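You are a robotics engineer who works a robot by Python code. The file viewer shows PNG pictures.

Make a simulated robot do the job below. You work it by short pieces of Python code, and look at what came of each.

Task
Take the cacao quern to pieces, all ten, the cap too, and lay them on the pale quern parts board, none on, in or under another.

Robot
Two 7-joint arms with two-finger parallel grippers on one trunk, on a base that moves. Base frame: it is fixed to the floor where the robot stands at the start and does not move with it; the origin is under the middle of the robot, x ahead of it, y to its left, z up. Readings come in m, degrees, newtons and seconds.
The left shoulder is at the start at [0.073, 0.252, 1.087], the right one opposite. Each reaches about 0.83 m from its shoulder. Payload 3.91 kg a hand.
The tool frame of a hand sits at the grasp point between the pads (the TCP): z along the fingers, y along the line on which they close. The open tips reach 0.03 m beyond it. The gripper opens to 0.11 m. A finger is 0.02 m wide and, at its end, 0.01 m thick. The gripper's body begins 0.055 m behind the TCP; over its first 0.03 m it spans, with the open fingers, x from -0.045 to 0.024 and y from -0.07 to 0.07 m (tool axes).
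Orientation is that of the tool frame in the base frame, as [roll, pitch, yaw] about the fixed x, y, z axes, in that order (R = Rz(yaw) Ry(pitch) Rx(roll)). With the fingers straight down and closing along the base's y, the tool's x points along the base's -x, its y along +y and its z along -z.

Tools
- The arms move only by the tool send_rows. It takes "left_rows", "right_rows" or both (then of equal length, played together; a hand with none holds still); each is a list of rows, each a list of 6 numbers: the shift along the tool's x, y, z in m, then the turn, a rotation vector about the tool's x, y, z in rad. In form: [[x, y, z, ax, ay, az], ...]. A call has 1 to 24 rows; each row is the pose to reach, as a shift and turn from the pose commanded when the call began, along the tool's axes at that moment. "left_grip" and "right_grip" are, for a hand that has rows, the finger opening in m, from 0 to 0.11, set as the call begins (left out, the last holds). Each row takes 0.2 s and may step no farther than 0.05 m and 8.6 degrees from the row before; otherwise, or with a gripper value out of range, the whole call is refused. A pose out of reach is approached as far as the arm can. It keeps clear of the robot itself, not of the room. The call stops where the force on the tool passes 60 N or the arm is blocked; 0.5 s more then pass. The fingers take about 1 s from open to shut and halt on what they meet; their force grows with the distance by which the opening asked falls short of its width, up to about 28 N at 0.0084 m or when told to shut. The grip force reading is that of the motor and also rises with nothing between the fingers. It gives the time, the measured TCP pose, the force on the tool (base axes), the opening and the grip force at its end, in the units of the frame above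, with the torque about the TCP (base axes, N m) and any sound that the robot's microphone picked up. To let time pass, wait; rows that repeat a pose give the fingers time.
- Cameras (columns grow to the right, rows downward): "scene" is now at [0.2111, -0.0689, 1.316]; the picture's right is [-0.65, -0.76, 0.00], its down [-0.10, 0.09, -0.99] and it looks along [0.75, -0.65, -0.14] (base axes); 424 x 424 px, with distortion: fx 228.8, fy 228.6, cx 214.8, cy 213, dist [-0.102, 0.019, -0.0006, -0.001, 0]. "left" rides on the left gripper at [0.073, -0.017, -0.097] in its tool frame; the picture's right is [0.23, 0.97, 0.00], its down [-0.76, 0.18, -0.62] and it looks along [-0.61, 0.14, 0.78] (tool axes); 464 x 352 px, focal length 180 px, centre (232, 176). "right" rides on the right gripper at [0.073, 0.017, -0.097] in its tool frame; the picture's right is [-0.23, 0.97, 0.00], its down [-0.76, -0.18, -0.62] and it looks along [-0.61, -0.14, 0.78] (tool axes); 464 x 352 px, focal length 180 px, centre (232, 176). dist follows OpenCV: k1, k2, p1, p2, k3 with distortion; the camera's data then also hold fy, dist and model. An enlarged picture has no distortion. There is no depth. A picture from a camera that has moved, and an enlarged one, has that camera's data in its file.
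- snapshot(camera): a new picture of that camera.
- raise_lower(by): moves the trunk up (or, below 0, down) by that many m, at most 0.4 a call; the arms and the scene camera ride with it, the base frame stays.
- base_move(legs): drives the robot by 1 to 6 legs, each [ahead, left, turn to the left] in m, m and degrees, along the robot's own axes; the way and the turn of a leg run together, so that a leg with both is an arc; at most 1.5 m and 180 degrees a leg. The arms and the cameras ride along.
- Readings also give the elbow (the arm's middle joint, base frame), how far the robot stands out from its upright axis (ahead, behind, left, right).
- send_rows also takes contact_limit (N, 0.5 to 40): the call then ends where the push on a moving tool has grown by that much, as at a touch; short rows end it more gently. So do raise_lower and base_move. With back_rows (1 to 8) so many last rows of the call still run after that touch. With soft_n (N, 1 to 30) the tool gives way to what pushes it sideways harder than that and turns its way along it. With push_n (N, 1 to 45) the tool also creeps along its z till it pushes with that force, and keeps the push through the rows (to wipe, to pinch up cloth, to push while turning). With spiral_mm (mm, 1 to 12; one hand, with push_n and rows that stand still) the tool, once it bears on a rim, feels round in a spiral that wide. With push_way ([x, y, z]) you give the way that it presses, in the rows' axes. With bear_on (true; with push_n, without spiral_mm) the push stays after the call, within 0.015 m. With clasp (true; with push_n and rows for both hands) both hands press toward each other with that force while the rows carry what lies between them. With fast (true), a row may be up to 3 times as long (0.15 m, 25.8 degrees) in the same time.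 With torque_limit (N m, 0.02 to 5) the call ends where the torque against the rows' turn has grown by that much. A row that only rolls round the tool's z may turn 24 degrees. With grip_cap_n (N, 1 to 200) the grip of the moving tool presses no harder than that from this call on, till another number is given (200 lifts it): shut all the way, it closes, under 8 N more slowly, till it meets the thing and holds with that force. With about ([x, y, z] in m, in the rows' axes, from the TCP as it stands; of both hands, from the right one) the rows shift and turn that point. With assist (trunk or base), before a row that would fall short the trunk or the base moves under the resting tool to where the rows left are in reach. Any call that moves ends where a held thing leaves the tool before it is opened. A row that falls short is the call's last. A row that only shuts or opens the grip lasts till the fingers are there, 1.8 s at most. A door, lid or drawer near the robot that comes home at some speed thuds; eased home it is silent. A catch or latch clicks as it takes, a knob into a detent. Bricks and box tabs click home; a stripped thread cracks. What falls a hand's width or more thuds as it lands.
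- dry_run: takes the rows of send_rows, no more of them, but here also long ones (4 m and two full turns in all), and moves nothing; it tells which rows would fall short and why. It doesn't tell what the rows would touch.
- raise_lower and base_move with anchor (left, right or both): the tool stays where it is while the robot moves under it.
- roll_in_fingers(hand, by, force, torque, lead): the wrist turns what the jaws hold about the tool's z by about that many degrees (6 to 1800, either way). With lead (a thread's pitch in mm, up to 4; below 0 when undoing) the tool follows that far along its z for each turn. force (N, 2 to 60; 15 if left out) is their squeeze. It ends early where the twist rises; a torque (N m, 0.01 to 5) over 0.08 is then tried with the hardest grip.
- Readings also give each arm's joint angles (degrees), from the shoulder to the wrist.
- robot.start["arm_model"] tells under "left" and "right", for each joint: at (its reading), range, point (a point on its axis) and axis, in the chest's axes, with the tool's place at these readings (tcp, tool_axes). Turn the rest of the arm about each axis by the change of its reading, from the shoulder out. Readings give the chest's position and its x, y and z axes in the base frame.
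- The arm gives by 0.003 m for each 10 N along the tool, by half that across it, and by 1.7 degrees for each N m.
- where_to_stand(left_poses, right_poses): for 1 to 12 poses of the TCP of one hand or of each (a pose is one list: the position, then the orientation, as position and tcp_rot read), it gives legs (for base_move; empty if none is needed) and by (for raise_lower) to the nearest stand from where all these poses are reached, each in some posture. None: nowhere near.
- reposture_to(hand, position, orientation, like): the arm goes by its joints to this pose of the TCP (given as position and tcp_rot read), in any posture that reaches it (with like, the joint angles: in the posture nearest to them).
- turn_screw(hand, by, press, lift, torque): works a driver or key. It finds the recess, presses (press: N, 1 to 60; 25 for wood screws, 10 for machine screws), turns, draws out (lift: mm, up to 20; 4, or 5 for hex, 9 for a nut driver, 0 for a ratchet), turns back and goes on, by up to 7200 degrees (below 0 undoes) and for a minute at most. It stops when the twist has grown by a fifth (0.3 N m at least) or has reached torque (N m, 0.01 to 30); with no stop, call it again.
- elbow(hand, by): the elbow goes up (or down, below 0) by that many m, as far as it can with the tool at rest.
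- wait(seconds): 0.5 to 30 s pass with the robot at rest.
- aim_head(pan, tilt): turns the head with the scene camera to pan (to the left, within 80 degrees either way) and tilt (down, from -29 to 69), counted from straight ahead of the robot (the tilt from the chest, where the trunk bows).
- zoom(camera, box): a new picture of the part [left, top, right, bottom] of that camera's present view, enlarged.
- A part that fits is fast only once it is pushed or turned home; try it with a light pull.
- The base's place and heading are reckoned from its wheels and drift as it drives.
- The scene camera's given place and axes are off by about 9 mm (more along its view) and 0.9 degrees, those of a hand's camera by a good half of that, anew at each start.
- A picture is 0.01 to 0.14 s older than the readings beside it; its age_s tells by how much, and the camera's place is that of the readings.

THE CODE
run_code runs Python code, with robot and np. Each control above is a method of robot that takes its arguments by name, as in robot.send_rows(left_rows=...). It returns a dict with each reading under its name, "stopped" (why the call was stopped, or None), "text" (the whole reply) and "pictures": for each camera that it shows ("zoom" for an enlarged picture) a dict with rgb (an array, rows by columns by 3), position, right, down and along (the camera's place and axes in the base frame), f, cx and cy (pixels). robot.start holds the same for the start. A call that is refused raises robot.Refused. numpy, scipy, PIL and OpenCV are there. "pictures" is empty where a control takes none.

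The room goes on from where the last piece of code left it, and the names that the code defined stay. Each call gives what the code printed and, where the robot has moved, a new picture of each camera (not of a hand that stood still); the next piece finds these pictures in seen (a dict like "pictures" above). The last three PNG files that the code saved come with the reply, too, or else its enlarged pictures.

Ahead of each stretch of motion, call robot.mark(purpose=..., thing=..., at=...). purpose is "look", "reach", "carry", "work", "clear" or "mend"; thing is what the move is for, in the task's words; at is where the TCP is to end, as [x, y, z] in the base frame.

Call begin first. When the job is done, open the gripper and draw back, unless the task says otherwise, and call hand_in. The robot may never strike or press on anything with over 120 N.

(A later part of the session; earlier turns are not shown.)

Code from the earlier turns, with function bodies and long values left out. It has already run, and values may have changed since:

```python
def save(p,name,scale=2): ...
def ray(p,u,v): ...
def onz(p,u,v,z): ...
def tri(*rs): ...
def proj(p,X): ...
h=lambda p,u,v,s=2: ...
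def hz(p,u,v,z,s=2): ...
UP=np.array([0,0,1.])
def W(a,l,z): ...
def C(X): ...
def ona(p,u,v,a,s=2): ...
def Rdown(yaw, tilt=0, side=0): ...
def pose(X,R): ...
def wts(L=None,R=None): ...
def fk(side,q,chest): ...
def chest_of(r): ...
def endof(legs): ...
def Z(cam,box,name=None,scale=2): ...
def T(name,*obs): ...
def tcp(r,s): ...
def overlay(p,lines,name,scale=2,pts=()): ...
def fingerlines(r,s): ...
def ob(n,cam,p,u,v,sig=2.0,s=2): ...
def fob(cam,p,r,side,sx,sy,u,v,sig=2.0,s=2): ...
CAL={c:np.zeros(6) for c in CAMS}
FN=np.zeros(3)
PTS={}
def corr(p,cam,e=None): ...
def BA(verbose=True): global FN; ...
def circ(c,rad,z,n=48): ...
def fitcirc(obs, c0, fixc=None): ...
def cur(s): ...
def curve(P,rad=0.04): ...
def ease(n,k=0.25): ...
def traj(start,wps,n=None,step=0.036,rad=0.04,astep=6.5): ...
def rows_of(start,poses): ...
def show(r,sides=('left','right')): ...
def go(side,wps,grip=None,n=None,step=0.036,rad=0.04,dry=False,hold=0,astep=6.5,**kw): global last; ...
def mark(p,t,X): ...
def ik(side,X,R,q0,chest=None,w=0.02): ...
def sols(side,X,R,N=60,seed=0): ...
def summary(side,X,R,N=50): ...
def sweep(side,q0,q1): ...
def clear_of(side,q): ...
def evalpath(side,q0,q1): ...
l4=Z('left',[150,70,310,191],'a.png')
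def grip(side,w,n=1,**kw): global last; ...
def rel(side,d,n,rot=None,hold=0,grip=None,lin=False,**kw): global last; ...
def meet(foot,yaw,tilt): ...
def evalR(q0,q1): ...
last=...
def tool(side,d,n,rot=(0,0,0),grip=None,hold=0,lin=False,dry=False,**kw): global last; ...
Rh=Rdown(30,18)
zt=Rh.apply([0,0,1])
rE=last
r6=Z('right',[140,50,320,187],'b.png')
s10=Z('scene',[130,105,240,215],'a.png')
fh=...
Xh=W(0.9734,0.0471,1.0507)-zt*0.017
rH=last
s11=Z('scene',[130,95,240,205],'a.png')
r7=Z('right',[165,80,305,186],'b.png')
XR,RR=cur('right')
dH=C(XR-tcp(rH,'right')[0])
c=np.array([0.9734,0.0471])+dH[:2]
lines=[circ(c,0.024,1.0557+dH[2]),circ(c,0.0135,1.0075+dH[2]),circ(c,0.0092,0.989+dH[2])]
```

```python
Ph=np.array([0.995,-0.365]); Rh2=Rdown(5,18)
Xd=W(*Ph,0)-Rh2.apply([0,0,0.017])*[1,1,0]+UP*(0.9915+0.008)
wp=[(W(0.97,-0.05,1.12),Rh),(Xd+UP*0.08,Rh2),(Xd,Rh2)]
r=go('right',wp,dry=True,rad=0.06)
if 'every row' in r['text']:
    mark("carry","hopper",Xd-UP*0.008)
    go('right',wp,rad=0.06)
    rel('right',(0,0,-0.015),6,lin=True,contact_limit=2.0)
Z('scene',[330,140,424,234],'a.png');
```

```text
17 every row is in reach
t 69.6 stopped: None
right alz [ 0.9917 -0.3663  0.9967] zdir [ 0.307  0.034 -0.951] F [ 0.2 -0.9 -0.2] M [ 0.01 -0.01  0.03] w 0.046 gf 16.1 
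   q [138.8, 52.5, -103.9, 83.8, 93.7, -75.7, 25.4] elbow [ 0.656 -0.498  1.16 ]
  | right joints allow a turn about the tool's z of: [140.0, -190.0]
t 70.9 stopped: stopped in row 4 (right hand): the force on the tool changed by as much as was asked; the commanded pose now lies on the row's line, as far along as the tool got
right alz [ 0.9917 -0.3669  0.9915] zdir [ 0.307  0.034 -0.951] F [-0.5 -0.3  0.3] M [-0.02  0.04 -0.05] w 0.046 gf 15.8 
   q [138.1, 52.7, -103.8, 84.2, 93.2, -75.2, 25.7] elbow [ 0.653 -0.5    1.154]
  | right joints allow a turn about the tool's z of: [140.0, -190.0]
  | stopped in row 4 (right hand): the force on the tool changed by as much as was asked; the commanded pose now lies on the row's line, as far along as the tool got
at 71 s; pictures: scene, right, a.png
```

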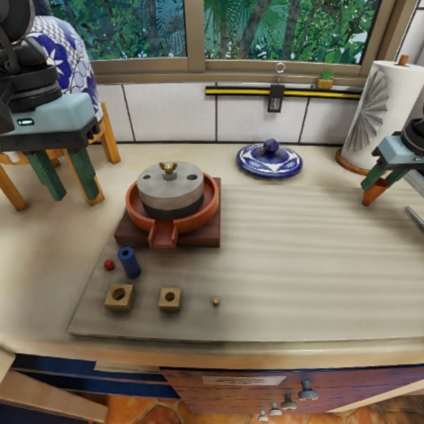

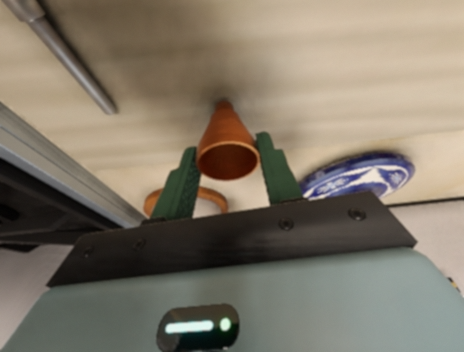

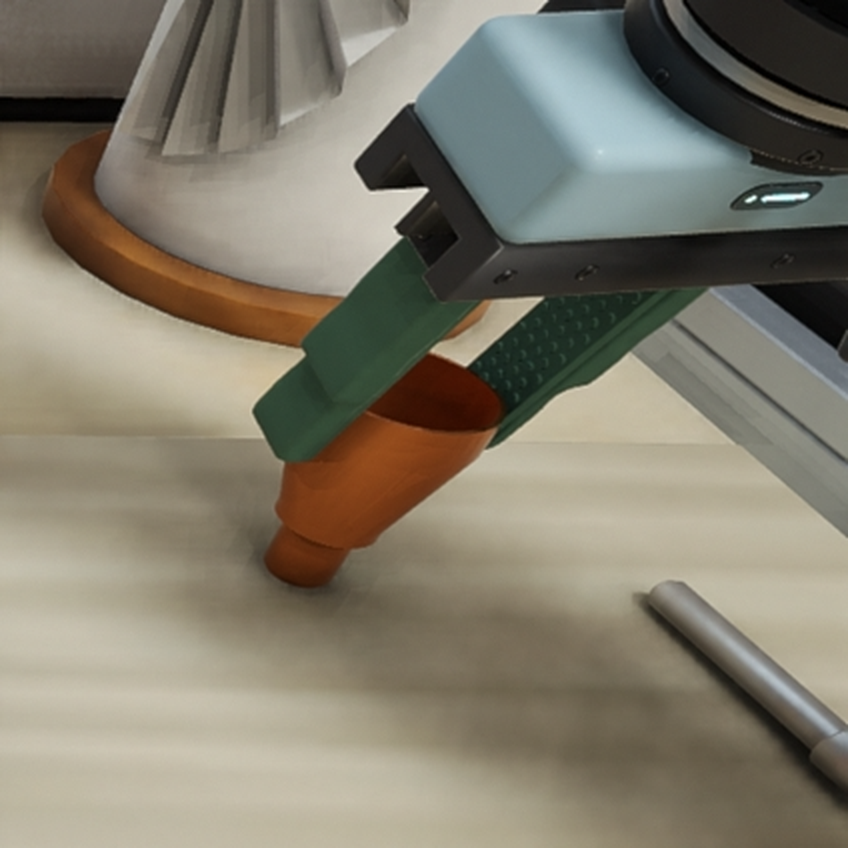

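```python
XR,RR=cur('right'); Xw=W(0.92,-0.27,1.10)
mark("clear","hopper",Xw)
grip('right',0.07)
go('right',[(XR+UP*0.06,RR),(Xw,Rdown(20,18))],rad=0.03,grip_cap_n=200)
rc=corr(r7,'right'); lc=corr(l4,'left')
w1=C(hz(rc,577,292,1.0415)); w2=C(hz(rc,741,333,1.0415)); w3=C(hz(lc,124,208,1.0415)); w4=C(hz(lc,289,255,1.0415))
print(w1,w2,w3,w4,np.degrees(np.arctan2(*(w2-w1)[[1,0]])),np.degrees(np.arctan2(*(w4-w3)[[1,0]])))
SP=C(PTS['spindle'])[:2]
wp=[(W(SP[0]-0.02,SP[1]+0.015,1.10),Rdown(80)),(W(*SP,1.082),Rdown(88))]
r=go('left',wp,dry=True,rad=0.03,astep=7)
```

```text
t 71.5 stopped: None
right alz [ 0.9916 -0.3668  0.9914] zdir [ 0.309  0.036 -0.95 ] F [0.3 0.8 0.3] M [-0.01  0.01  0.01] w 0.0705 gf 0.0 
   q [138.1, 52.7, -103.8, 84.2, 93.2, -75.2, 25.7] elbow [ 0.653 -0.5    1.154]
  | right joints allow a turn about the tool's z of: [140.0, -190.0]
t 73.4 stopped: None
right alz [ 0.9214 -0.2678  1.1003] zdir [ 0.295  0.097 -0.95 ] F [ 0.5  0.6 -0.2] M [ 0.03 -0.    0.04] w 0.0705 gf 0.1 
   q [148.1, 50.3, -96.1, 97.6, 101.0, -87.0, 27.8] elbow [ 0.645 -0.494  1.202]
  | right joints allow a turn about the tool's z of: [150.0, -200.0]
[0.9745 0.0735 1.0415] [0.9752 0.1015 1.0415] [0.9745 0.0751 1.0415] [0.9761 0.1046 1.0415] 88.53409966013841 86.94158827252919
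16 every row is in reach
at 73 s; pictures: scene, right
```

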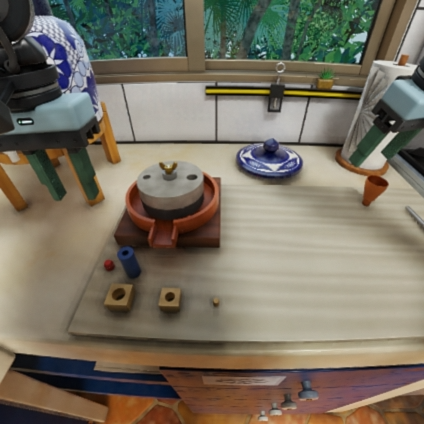

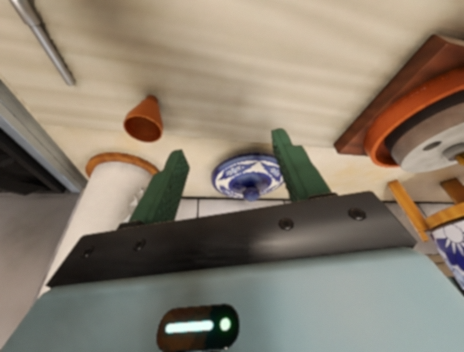

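```python
mark("reach","wing nut",W(*SP,1.082))
go('left',wp,rad=0.03,astep=7,grip=0.044)
rF=last
l7=Z('left',[172,80,292,171],'b.png'); s12=Z('scene',[128,120,208,200],'a.png')
```

```text
t 77.1 stopped: None
left alz [0.9745 0.0886 1.0818] zdir [-0.003  0.005 -1.   ] F [-0.   0.5 -0.3] M [0.01 0.01 0.01] w 0.0442 gf 0.1 
   q [145.4, 11.7, -105.0, 59.4, -63.8, 95.1, -46.1] elbow [0.741 0.291 1.23 ]
  | left joints allow a turn about the tool's z of: [130.0, -230.0]
at 77 s; pictures: scene, left, b.png, a.png
```

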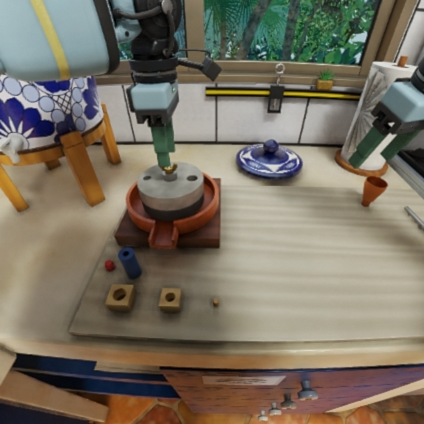

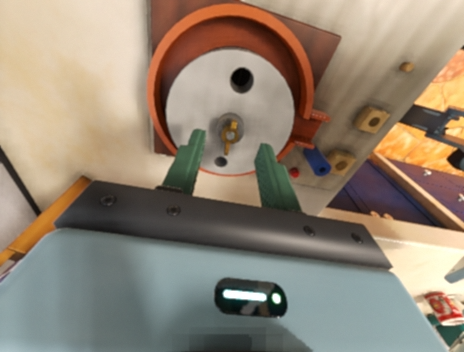

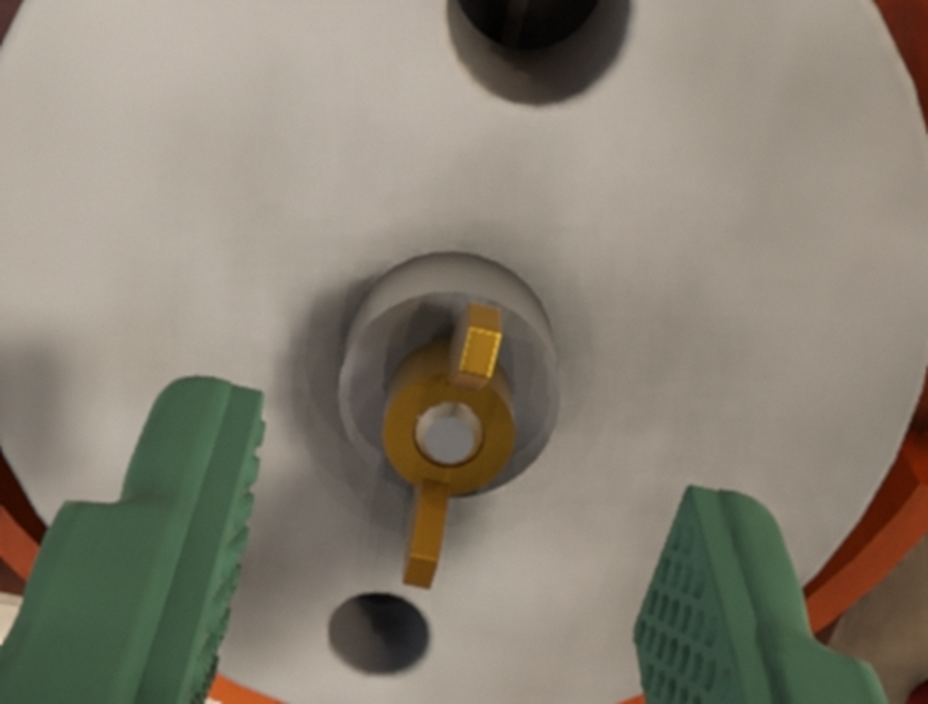

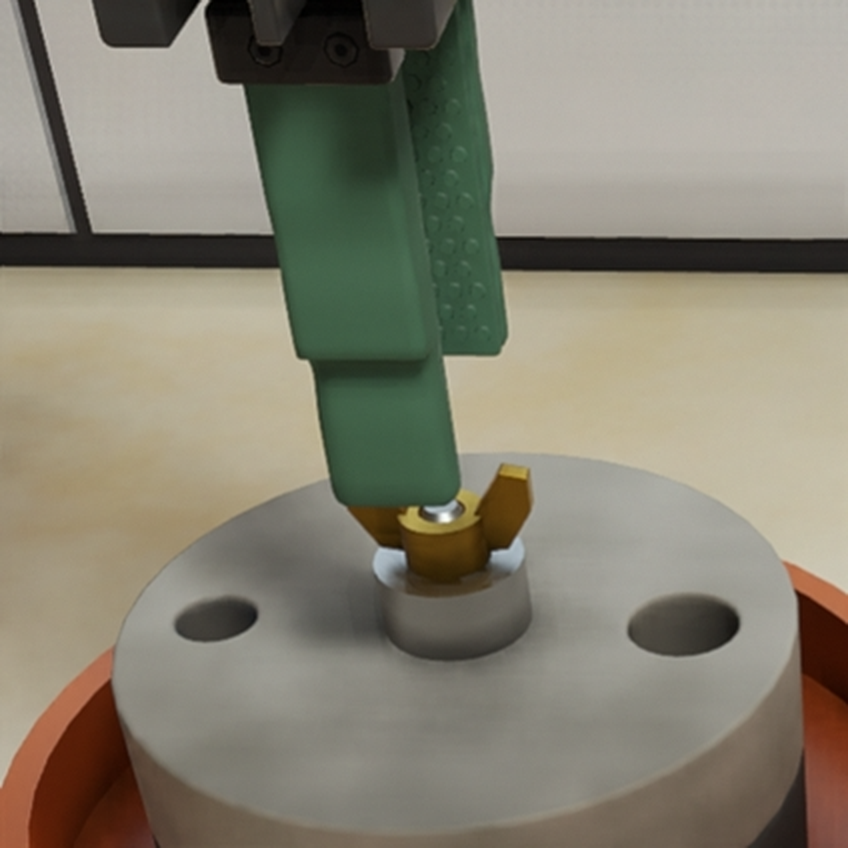

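```python
ob('spindle','left',l7,447,440); ob('hole','left',l7,379,633)
BA(False); print(CAL,FN)
for n in ('spindle','hole','gapR','baseFRbot','boardFL'): print(n,C(PTS[n]))
sc=corr(s12,'scene'); SP=C(PTS['spindle'])[:2]
print('nut bottom front',ona(sc,447,581,SP[0]-0.008),'nut top front',ona(sc,441,533,SP[0]-0.008),'spacer top front',ona(sc,452,597,SP[0]-0.014),'spacer bot front',ona(sc,458,659,SP[0]-0.014))
l8=Z('left',[110,0,350,182],'a.png')
overlay(corr(l8,'left'),[circ(SP,0.065,1.0075),circ(SP,0.089,0.974),circ(SP,0.096,0.974),circ(SP,0.014,1.0215),circ(SP,0.008,1.031)],'b.png');
```

```text
{'scene': array([-0.0057,  0.0018,  0.0109, -0.0058, -0.0046,  0.0172]), 'left': array([-0.0001,  0.0023, -0.0075, -0.0029,  0.0061, -0.0015]), 'right': array([ 0.0017,  0.0019, -0.0015,  0.0007,  0.0112, -0.0043])} [-0.0002  0.0009 -0.0007]
spindle [0.976  0.09   1.0318]
hole [0.9778 0.137  1.0063]
gapR [0.8893 0.0779 0.9734]
baseFRbot [ 0.8744 -0.0037  0.9118]
boardFL [0.7167 0.2283 0.9114]
nut bottom front [0.968  0.0899 1.0211] nut top front [0.968  0.0895 1.0313] spacer top front [0.962  0.0882 1.0214] spacer bot front [0.962  0.0891 1.0078]
at 77 s; pictures: a.png, b.png
```

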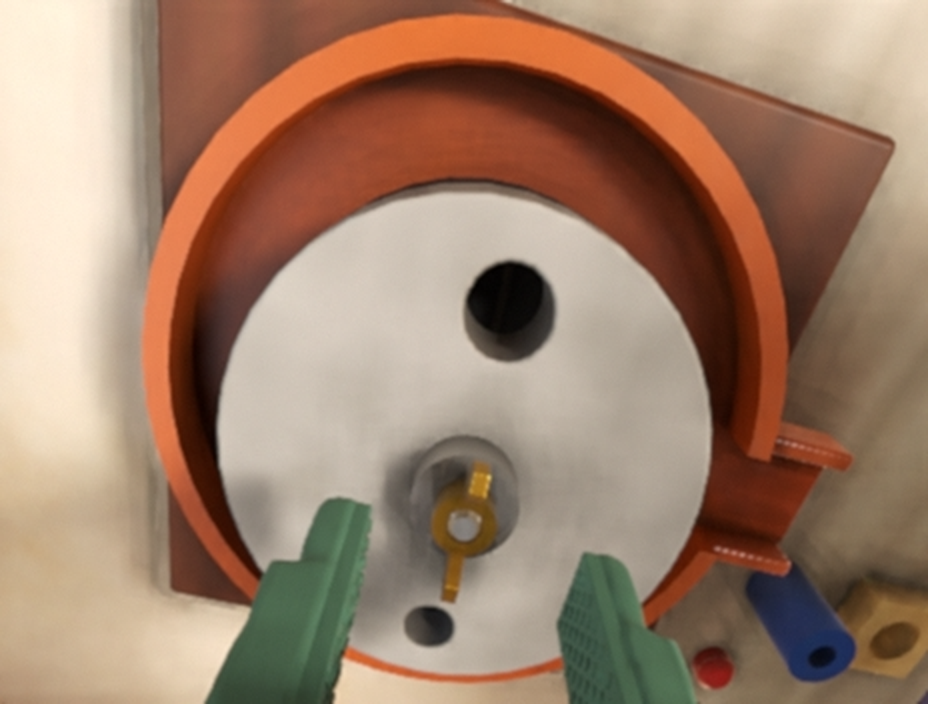

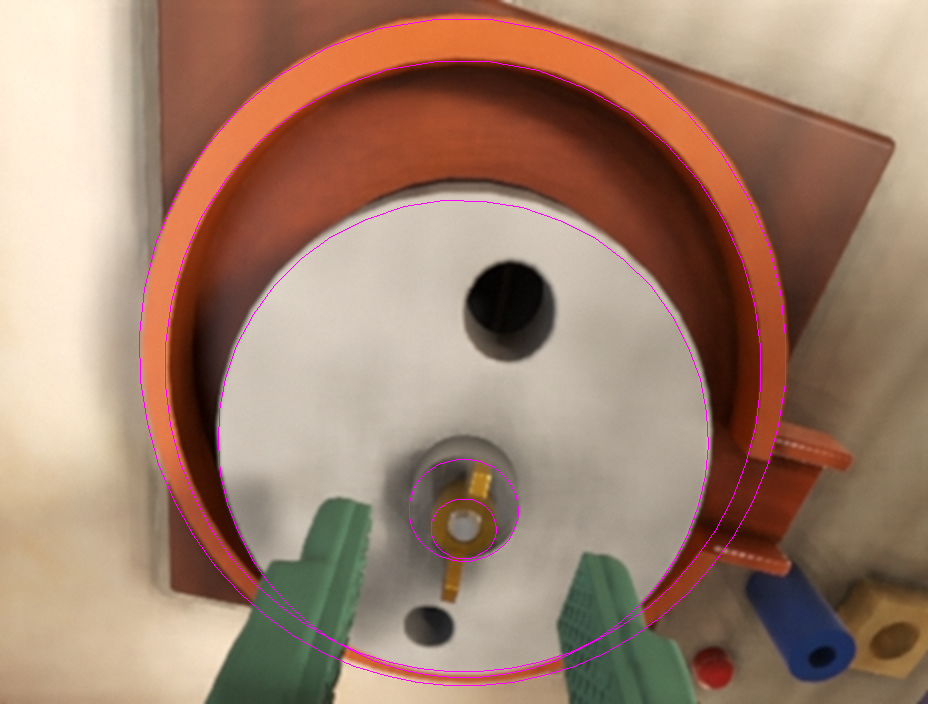

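```python
SP=np.array([0.9760,0.0897])
Xg=W(*SP,1.0535)
mark("reach","wing nut",Xg)
go('left',[(Xg,Rdown(88))],n=4)
grip('left',0.0)
Z('scene',[128,120,208,200],'a.png');
```

```text
t 78.2 stopped: None
left alz [0.9759 0.0909 1.054 ] zdir [ 0.005 -0.005 -1.   ] F [-0.5 -0.5 -0.6] M [-0.01  0.    0.04] w 0.0442 gf 0.1 
   q [143.3, 13.3, -105.5, 62.7, -65.4, 91.7, -44.9] elbow [0.744 0.298 1.22 ]
  | left joints allow a turn about the tool's z of: [130.0, -230.0]
t 79.1 stopped: None
left alz [0.9758 0.0921 1.0537] zdir [ 0.003 -0.004 -1.   ] F [-2.2  0.6  0.6] M [-0.01  0.07 -0.02] w 0.0147 gf 27.7 
   q [143.3, 13.3, -105.5, 62.7, -65.4, 91.8, -44.9] elbow [0.748 0.298 1.222]
  | left joints allow a turn about the tool's z of: [130.0, -230.0]
at 79 s; pictures: scene, left, a.png
```

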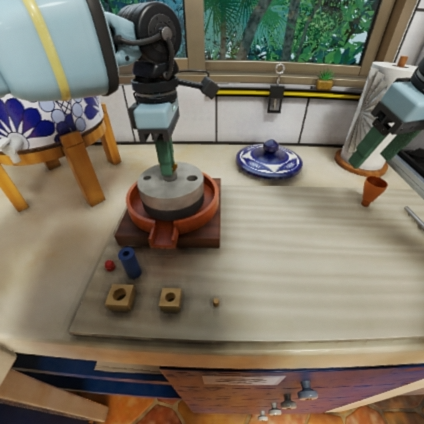

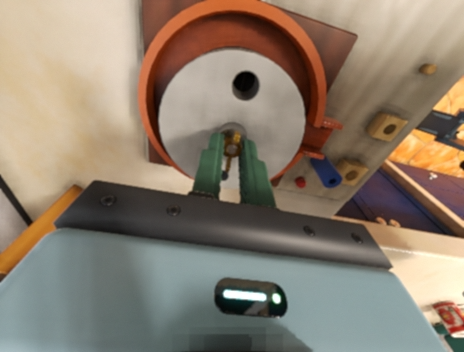

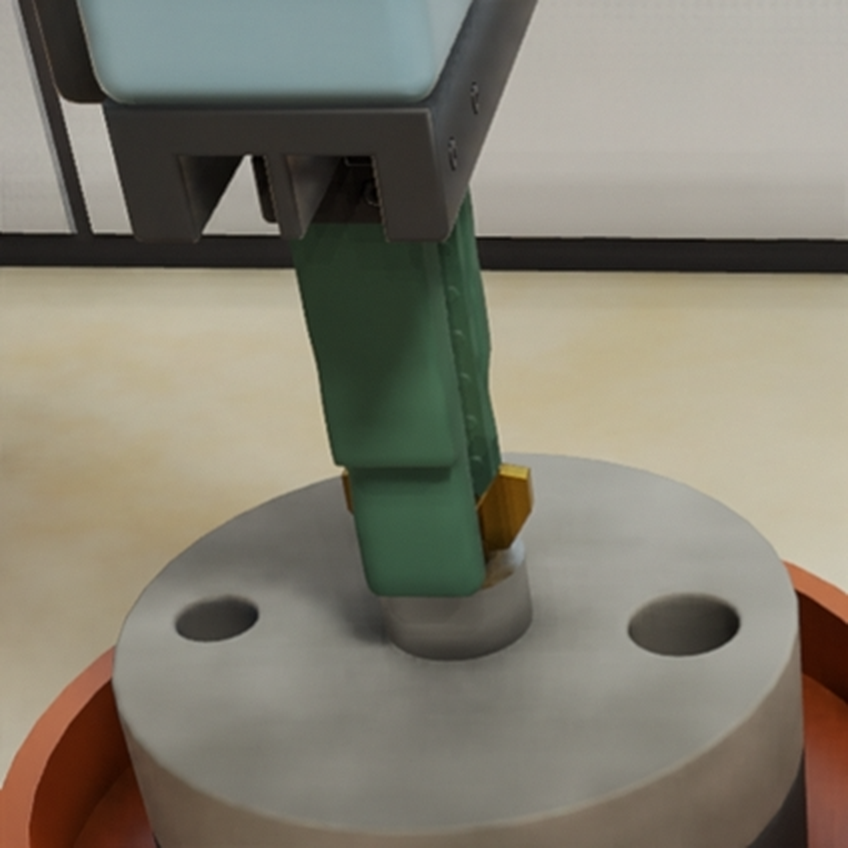

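```python
l9=Z('left',[197,120,267,173],'b.png')
XL,RL=cur('left')
overlay(corr(l9,'left'),[[XL+RL.apply([0.008*np.cos(t),0.008*np.sin(t),0.0225]) for t in np.linspace(0,6.3,40)],[XL+RL.apply([0.004*np.cos(t),0.004*np.sin(t),0.0225]) for t in np.linspace(0,6.3,40)]]+fingerlines(last,'left'),'a.png');
```

```text
at 79 s; pictures: b.png, a.png
```

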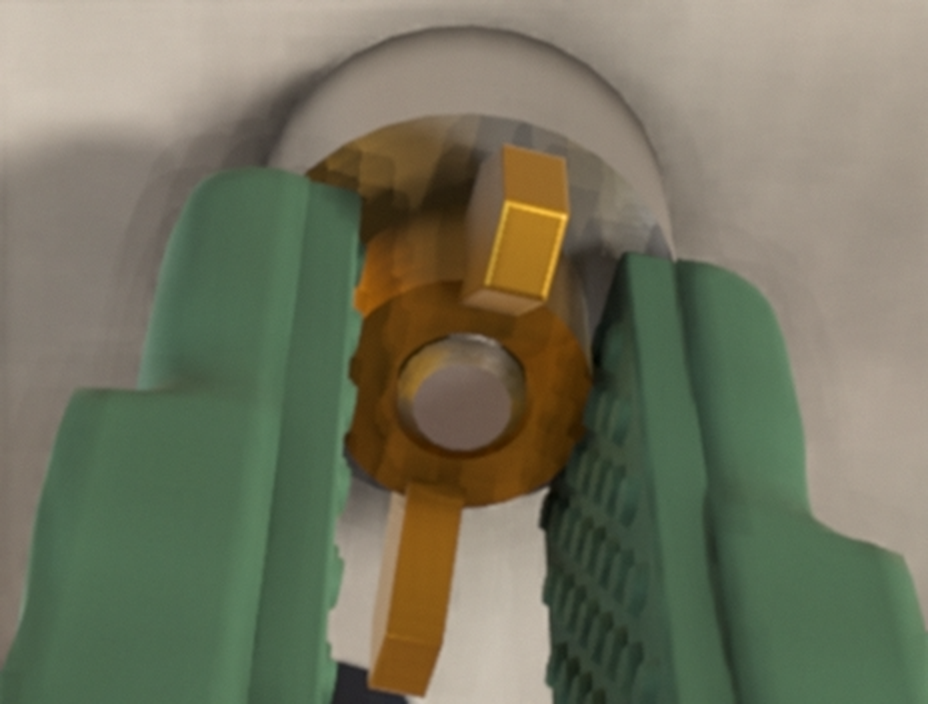

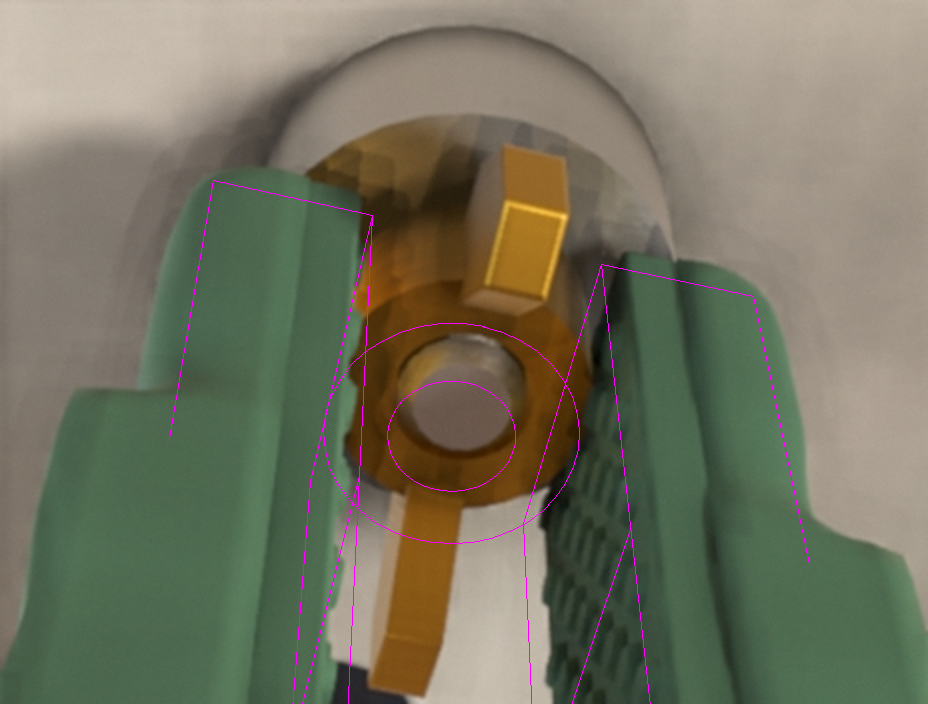

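```python
FR=np.cumsum([14,21,23,23,23,23,23,19,11])/180.
def turnrows(deg,lift=0.0,shift=(0,0)):
    return [[float(shift[0]*f),float(shift[1]*f),float(-lift*f),0,0,float(-np.radians(deg)*f)] for f in FR]
mark("work","wing nut",cur('left')[0])
try:
    last=robot.send_rows(left_rows=turnrows(180,0.0006),about=[0.0022,0,0],torque_limit=0.7); show(last,('left',))
except robot.Refused as e: print('refused',e)
Z('scene',[128,120,208,200],'a.png'); Z('left',[197,120,267,173],'b.png');
```

```text
t 81.3 stopped: None
left alz [0.9754 0.0875 1.0538] zdir [ 0.005 -0.002 -1.   ] F [-2.2  3.   1.5] M [ 0.18  0.   -0.04] w 0.0147 gf 28.2 
   q [150.8, 9.8, -120.2, 62.5, -52.2, 84.9, 131.3] elbow [0.735 0.28  1.252]
  | left joints allow a turn about the tool's z of: [310.0, -50.0]
at 81 s; pictures: scene, left, a.png, b.png
```

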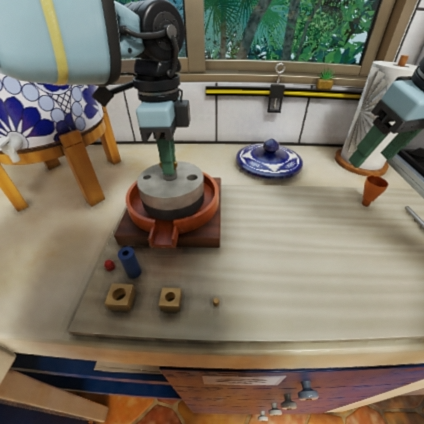

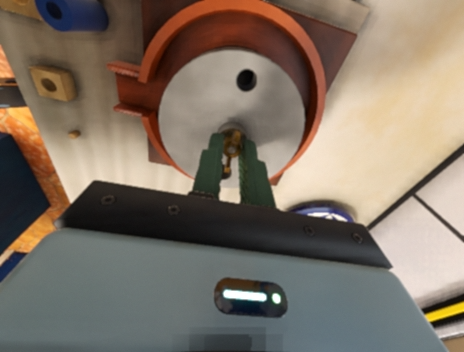

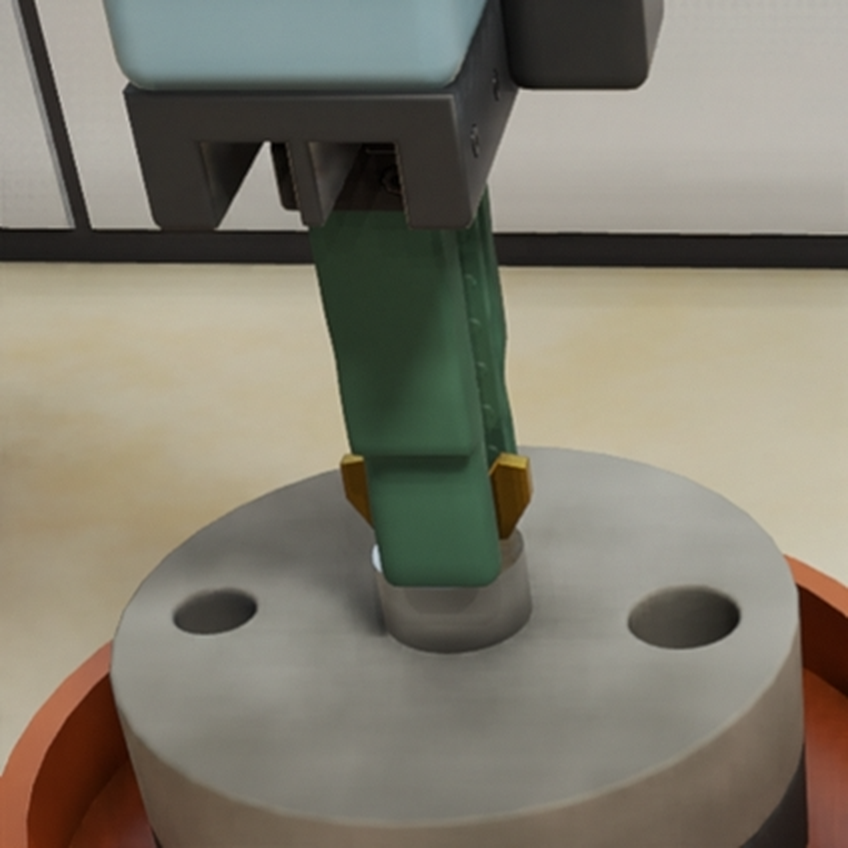

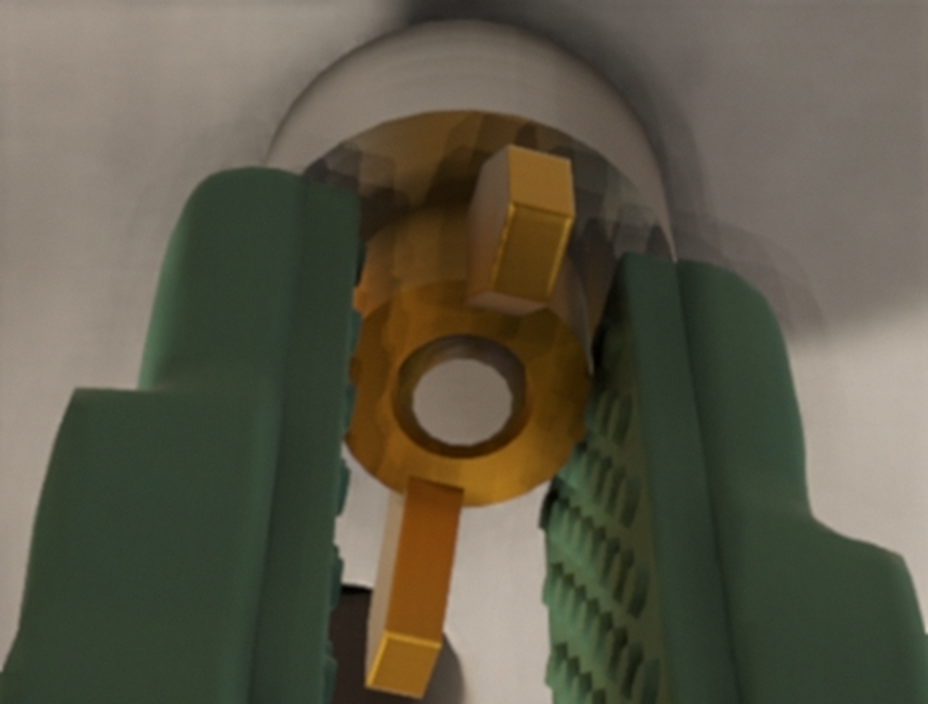

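```python
def brief(tag):
    X,R=cur('left'); print(tag,'t',last['time_s'],C(X),'F',C(np.array(last['left_force'])).round(1),'M',C(np.array(last['left_moment'])).round(2),'w',last['left_grip_width'],'q7',last['left_joint angles'][6],last['stopped'],[l for l in last['text'].split('\n') if l.startswith(('heard','push','the tool'))])
def regrip(shift=(0,0),lift=0.0):
    global last
    last=robot.send_rows(left_rows=[[0]*6]+turnrows(-180,lift,shift),left_grip=0.044); brief('back')
    last=robot.send_rows(left_rows=[[0]*6],left_grip=0.0); brief('shut')
def stroke():
    global last
    last=robot.send_rows(left_rows=turnrows(180),push_n=2.5,push_way=[0,0,-1]); brief('turn')
regrip((0.0025,-0.0003),0.0003)
try: stroke()
except robot.Refused as e: print('refused',e)
print(last['text'])
Z('scene',[128,120,208,200],'a.png'); Z('left',[197,120,267,173],'b.png');
```

```text
back t 84.1 [0.9759 0.0882 1.0549] F [-0.4 -0.  -0.1] M [0. 0. 0.] w 0.0442 q7 -43.9 None []
shut t 84.9 [0.9743 0.0888 1.0551] F [-0.5  2.8  0.3] M [-0.01 -0.09  0.  ] w 0.0148 q7 -43.9 None []
turn t 87.6 [0.9761 0.0894 1.0546] F [-2.3 -0.9 -0.7] M [ 0.01 -0.01 -0.03] w 0.0148 q7 132.6 None []
time_s: 87.6
left_position: [0.7903, -0.5798, 1.0546]
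left_tcp_rot: [179.6, 0.1, 46.5]
left_force: [-2.3, 0.8, -0.7]
left_moment: [0.0, -0.02, -0.03]
left_grip_width: 0.0148
left_grasp_force: 28.0
left_joint angles: [149.4, 11.3, -115.3, 62.8, -56.5, 87.5, 132.6]
left_elbow: [0.742, -0.2713, 1.2407]
right_position: [0.5117, -0.8118, 1.0991]
right_tcp_rot: [-179.7, 18.1, 158.3]
right_force: [0.1, -0.5, 0.3]
right_moment: [0.0, 0.0, -0.03]
right_grip_width: 0.0705
right_grasp_force: 0.2
right_joint angles: [149.1, 50.2, -96.7, 97.4, 101.6, -87.0, 27.7]
right_elbow: [0.1621, -0.7925, 1.203]
left joints allow a turn about the tool's z of: [310.0, -50.0]
trunk travel left (down, up): [-0.359, 0.155]
robot x, y, heading: [0.2715, -0.2432, -41.7]
stands out: [0.664, 0.305, 0.371, 0.559]
chest position: [0.3163, -0.28, 1.1012]
chest axes: [[0.6431, -0.5748, -0.506], [0.6663, 0.7456, -0.0001], [0.3774, -0.3371, 0.8625]]
head pan, tilt: [0.0, 42.0]
at 88 s; pictures: scene, a.png, b.png
```

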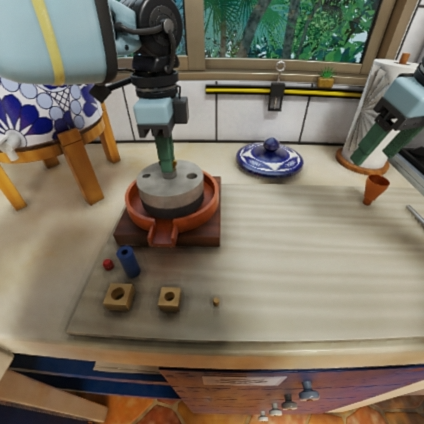

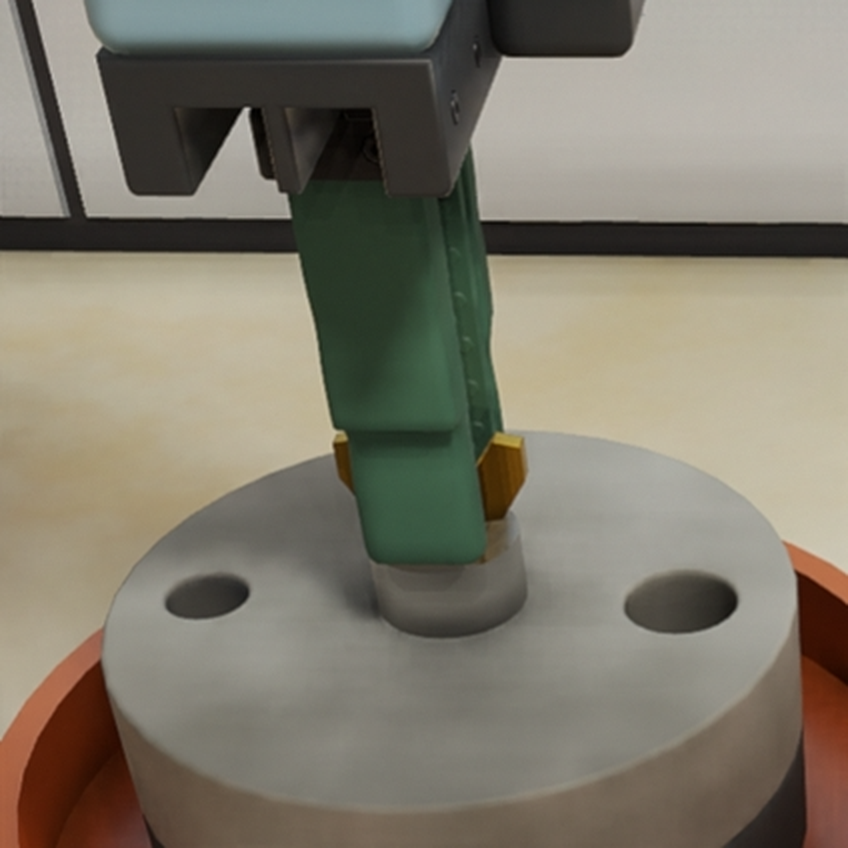

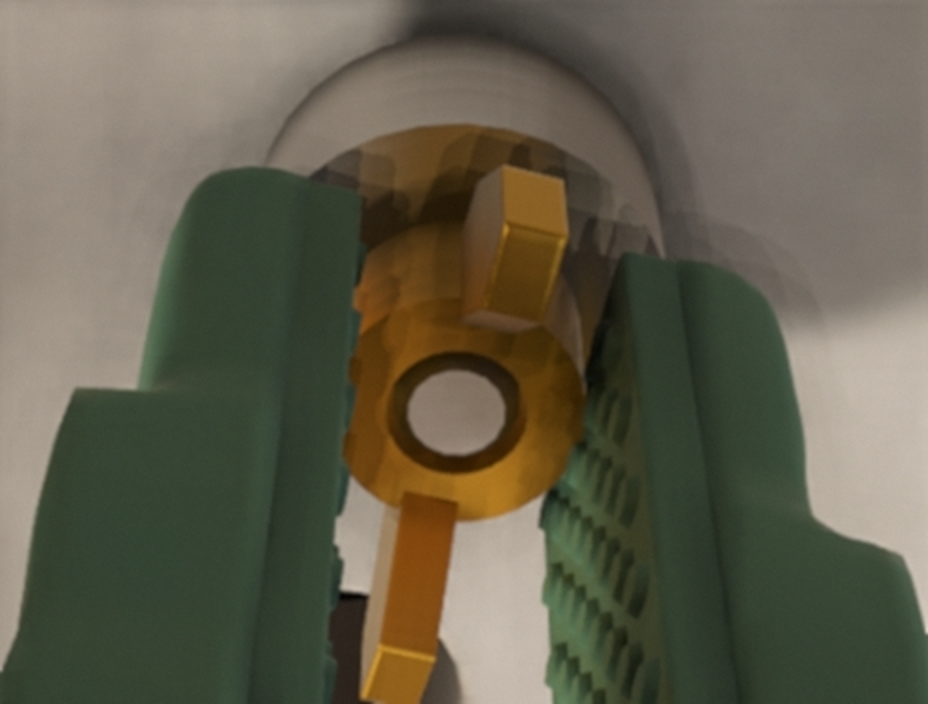

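```python
def stroke():
    global last
    rows=turnrows(180); last=robot.send_rows(left_rows=rows+[rows[-1]],push_n=2.5,push_way=[0,0,-1]); brief('turn')
NS=2; free=False
def cycles(n):
    global NS,free
    for i in range(n):
        X,R=cur('left'); F=R.inv().apply(np.array(last['left_force']))
        regrip(tuple(np.clip(F[:2]*0.00007,-0.0005,0.0005)))
        if not 0.013<last['left_grip_width']<0.017: print('odd grip'); break
        z0=cur('left')[0][2]; stroke(); NS+=1
        if cur('left')[0][2]-z0>0.003: free=True; print('FREE'); break
        if np.linalg.norm(last['left_force'])>9 or last['stopped']: break
cycles(5); print(NS,last['trunk travel left (down, up)'])
Z('scene',[128,120,208,200],'a.png'); Z('left',[197,120,267,173],'b.png');
```

```text
back t 90.5 [0.976  0.0889 1.0591] F [-0.1  0.1  1. ] M [ 0.02  0.04 -0.05] w 0.044 q7 -43.6 None []
shut t 91.2 [0.9758 0.0888 1.057 ] F [0.8 0.7 0.2] M [-0.02 -0.03 -0.04] w 0.0147 q7 -43.4 None []
turn t 93.8 [0.9748 0.0904 1.0574] F [-2.   4.5 -1.6] M [ 0.15 -0.02 -0.01] w 0.0147 q7 133.7 None []
back t 96.8 [0.9753 0.0886 1.0615] F [ 0.6 -0.   0.1] M [-0.01  0.   -0.01] w 0.0441 q7 -43.2 None []
shut t 97.7 [0.9755 0.0885 1.0614] F [ 1.  -0.1 -0.1] M [ 0.    0.01 -0.04] w 0.0146 q7 -42.9 None []
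turn t 100.4 [0.9761 0.0906 1.0618] F [-0.7  1.7 -3.6] M [ 0.08  0.03 -0.01] w 0.014 q7 135.4 None []
back t 103.5 [0.9745 0.0885 1.0626] F [ 0.4  0.3 -0.4] M [ 0.03 -0.01  0.01] w 0.0443 q7 -42.6 None []
shut t 104.2 [0.975  0.0885 1.0626] F [1.6 0.3 0.4] M [-0.   -0.04  0.01] w 0.0137 q7 -42.6 None []
turn t 106.9 [0.9741 0.0895 1.0674] F [ 3.4  1.5 -2. ] M [ 0.23 -0.08  0.01] w 0.0026 q7 136.2 None []
FREE
5 [-0.353, 0.162]
at 107 s; pictures: scene, left, a.png, b.png
```

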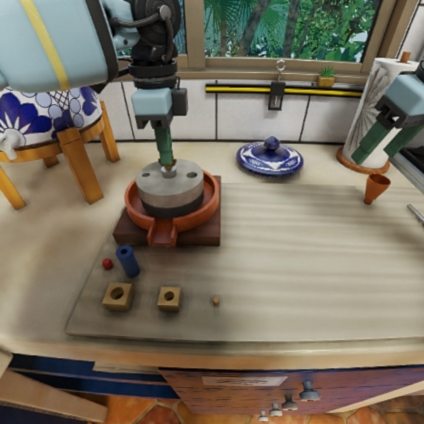

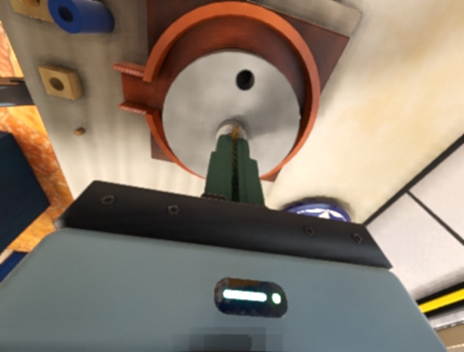

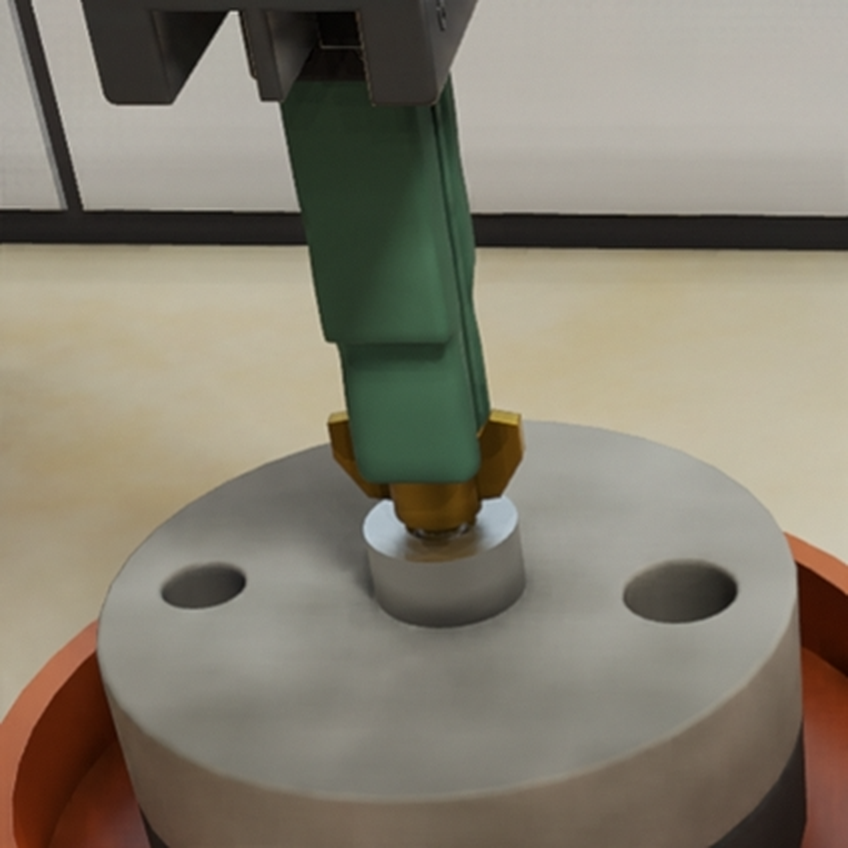

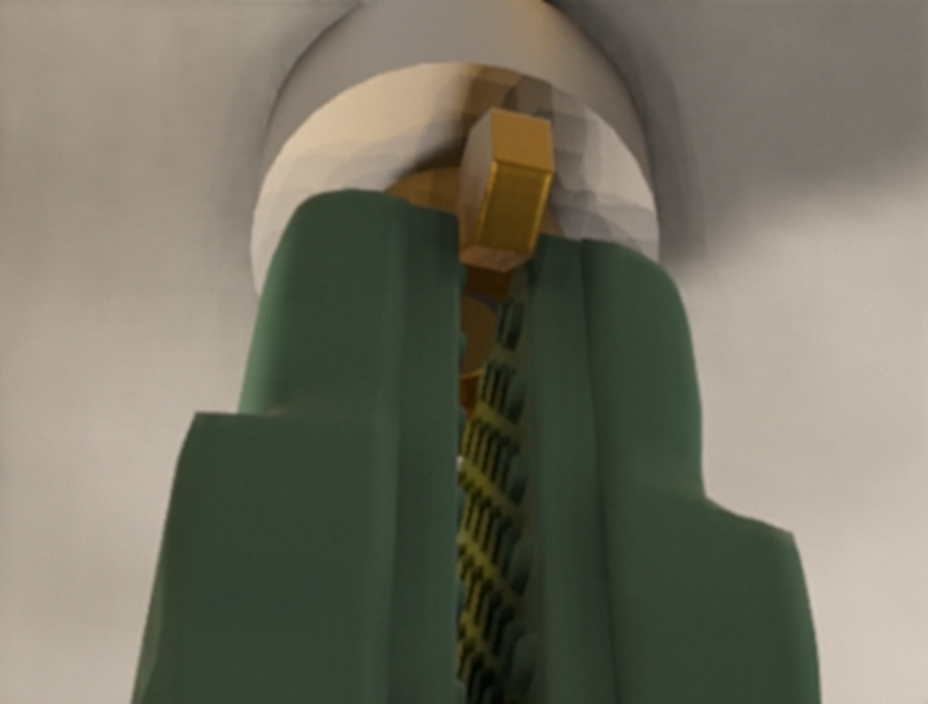

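```python
s13=Z('scene',[143,140,193,190],'a.png'); print({k:v for k,v in s13.items() if k in('position','along')})
sc=corr(s13,'scene')
overlay(sc,[circ(SP,0.014,1.0213),circ(SP,0.014,1.0073),circ(SP,0.008,1.0213+0.003)],'b.png');
```

```text
{'position': array([ 0.4424, -0.3935,  1.2566]), 'along': array([ 0.5538, -0.4949, -0.6696])}
at 107 s; pictures: a.png, b.png
```

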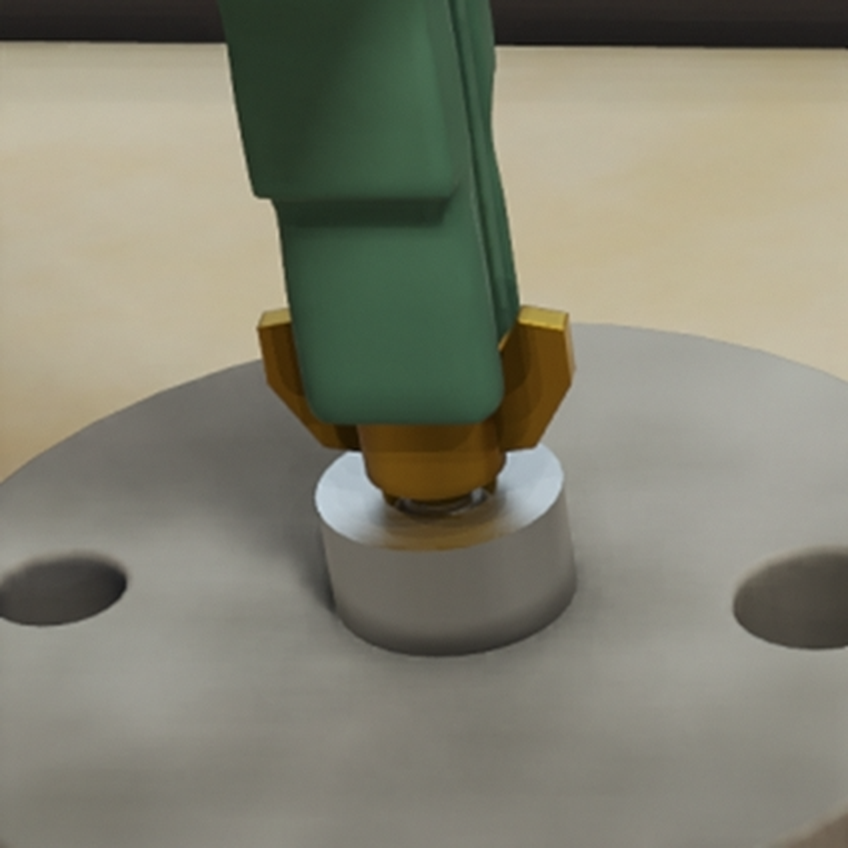

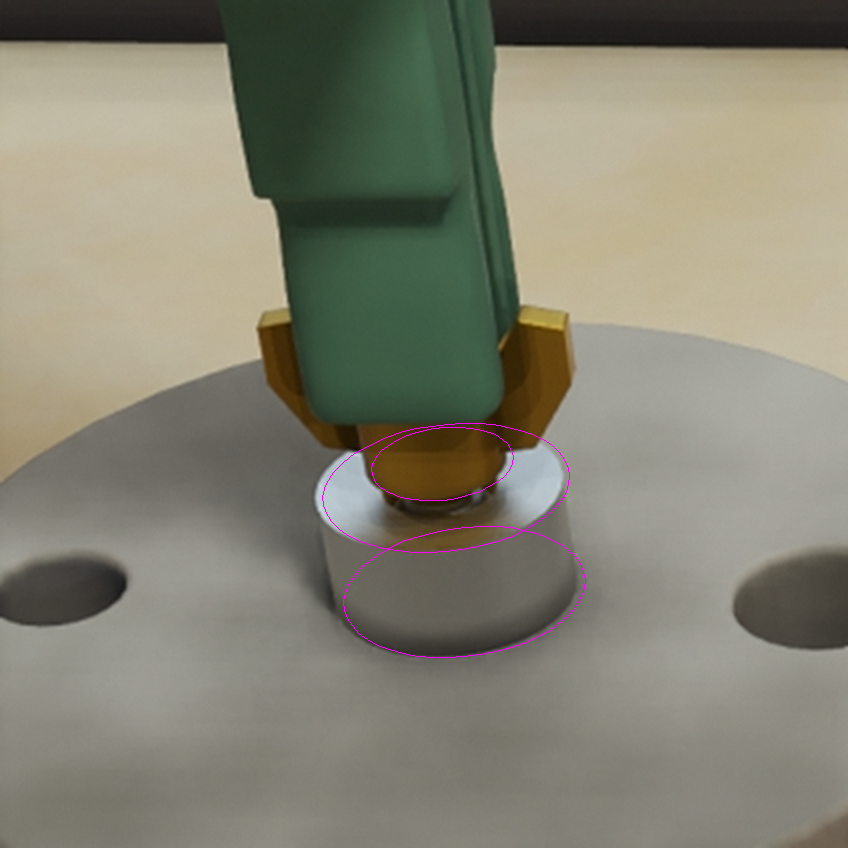

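```python
def nutz(n): return 1.0213+0.000625*n
PULL=0.0011; NUTC=np.array([0.9753,0.0895]); zerr=0.0
def cycle2(first=False):
    global last,NS,free
    X,R=cur('left'); F=np.array(last['left_force'])
    if first:
        down=X[2]+0.001-(nutz(NS)+0.030); sh=R.inv().apply(F)[:2]*0.0001
    else:
        down=PULL+np.clip(zerr*0.5,-0.001,0.001); sh=np.clip(R.inv().apply(F)[:2]*0.00007,-0.0005,0.0005)
    last=robot.send_rows(left_rows=[[0]*6]+turnrows(-180,-down,sh),left_grip=0.044); brief('back')
    z1=cur('left')[0][2]
    if abs(z1-(nutz(NS)+0.030))>0.004: print('height off'); return None
    last=robot.send_rows(left_rows=[[0]*6],left_grip=0.0); brief('shut')
    e=(z1+cur('left')[0][2])/2-(nutz(NS)+0.030); f0=last['left_force'][2]
    if not 0.013<last['left_grip_width']<0.017: print('odd grip'); return None
    rows=turnrows(180,0.000625+PULL); last=robot.send_rows(left_rows=rows); NS+=1; brief('turn %d'%NS)
    return e
mark("mend","wing nut",W(*SP,nutz(NS)+0.03))
zerr=cycle2(True); print(zerr)
mark("work","wing nut",W(*SP,nutz(NS)+0.03))
if zerr is not None and last['left_force'][2]<-1.5: zerr=cycle2(); print(zerr)
Z('scene',[143,140,193,190],'a.png'); Z('left',[197,120,267,173],'b.png');
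```

```text
back t 110.2 [0.9738 0.0886 1.053 ] F [-0.5  0.9  0.6] M [0.02 0.02 0.  ] w 0.0442 q7 -41.8 None []
shut t 111.0 [0.9751 0.0881 1.0537] F [ 3.  -1.   0.2] M [ 0.03 -0.08  0.01] w 0.0149 q7 -41.7 None []
turn 6 t 113.3 [0.9751 0.0913 1.0547] F [-0.4  3.2  0.1] M [ 0.18  0.   -0.02] w 0.0149 q7 136.7 None []
-0.0010750000000001592
at 113 s; pictures: scene, left, a.png, b.png
```

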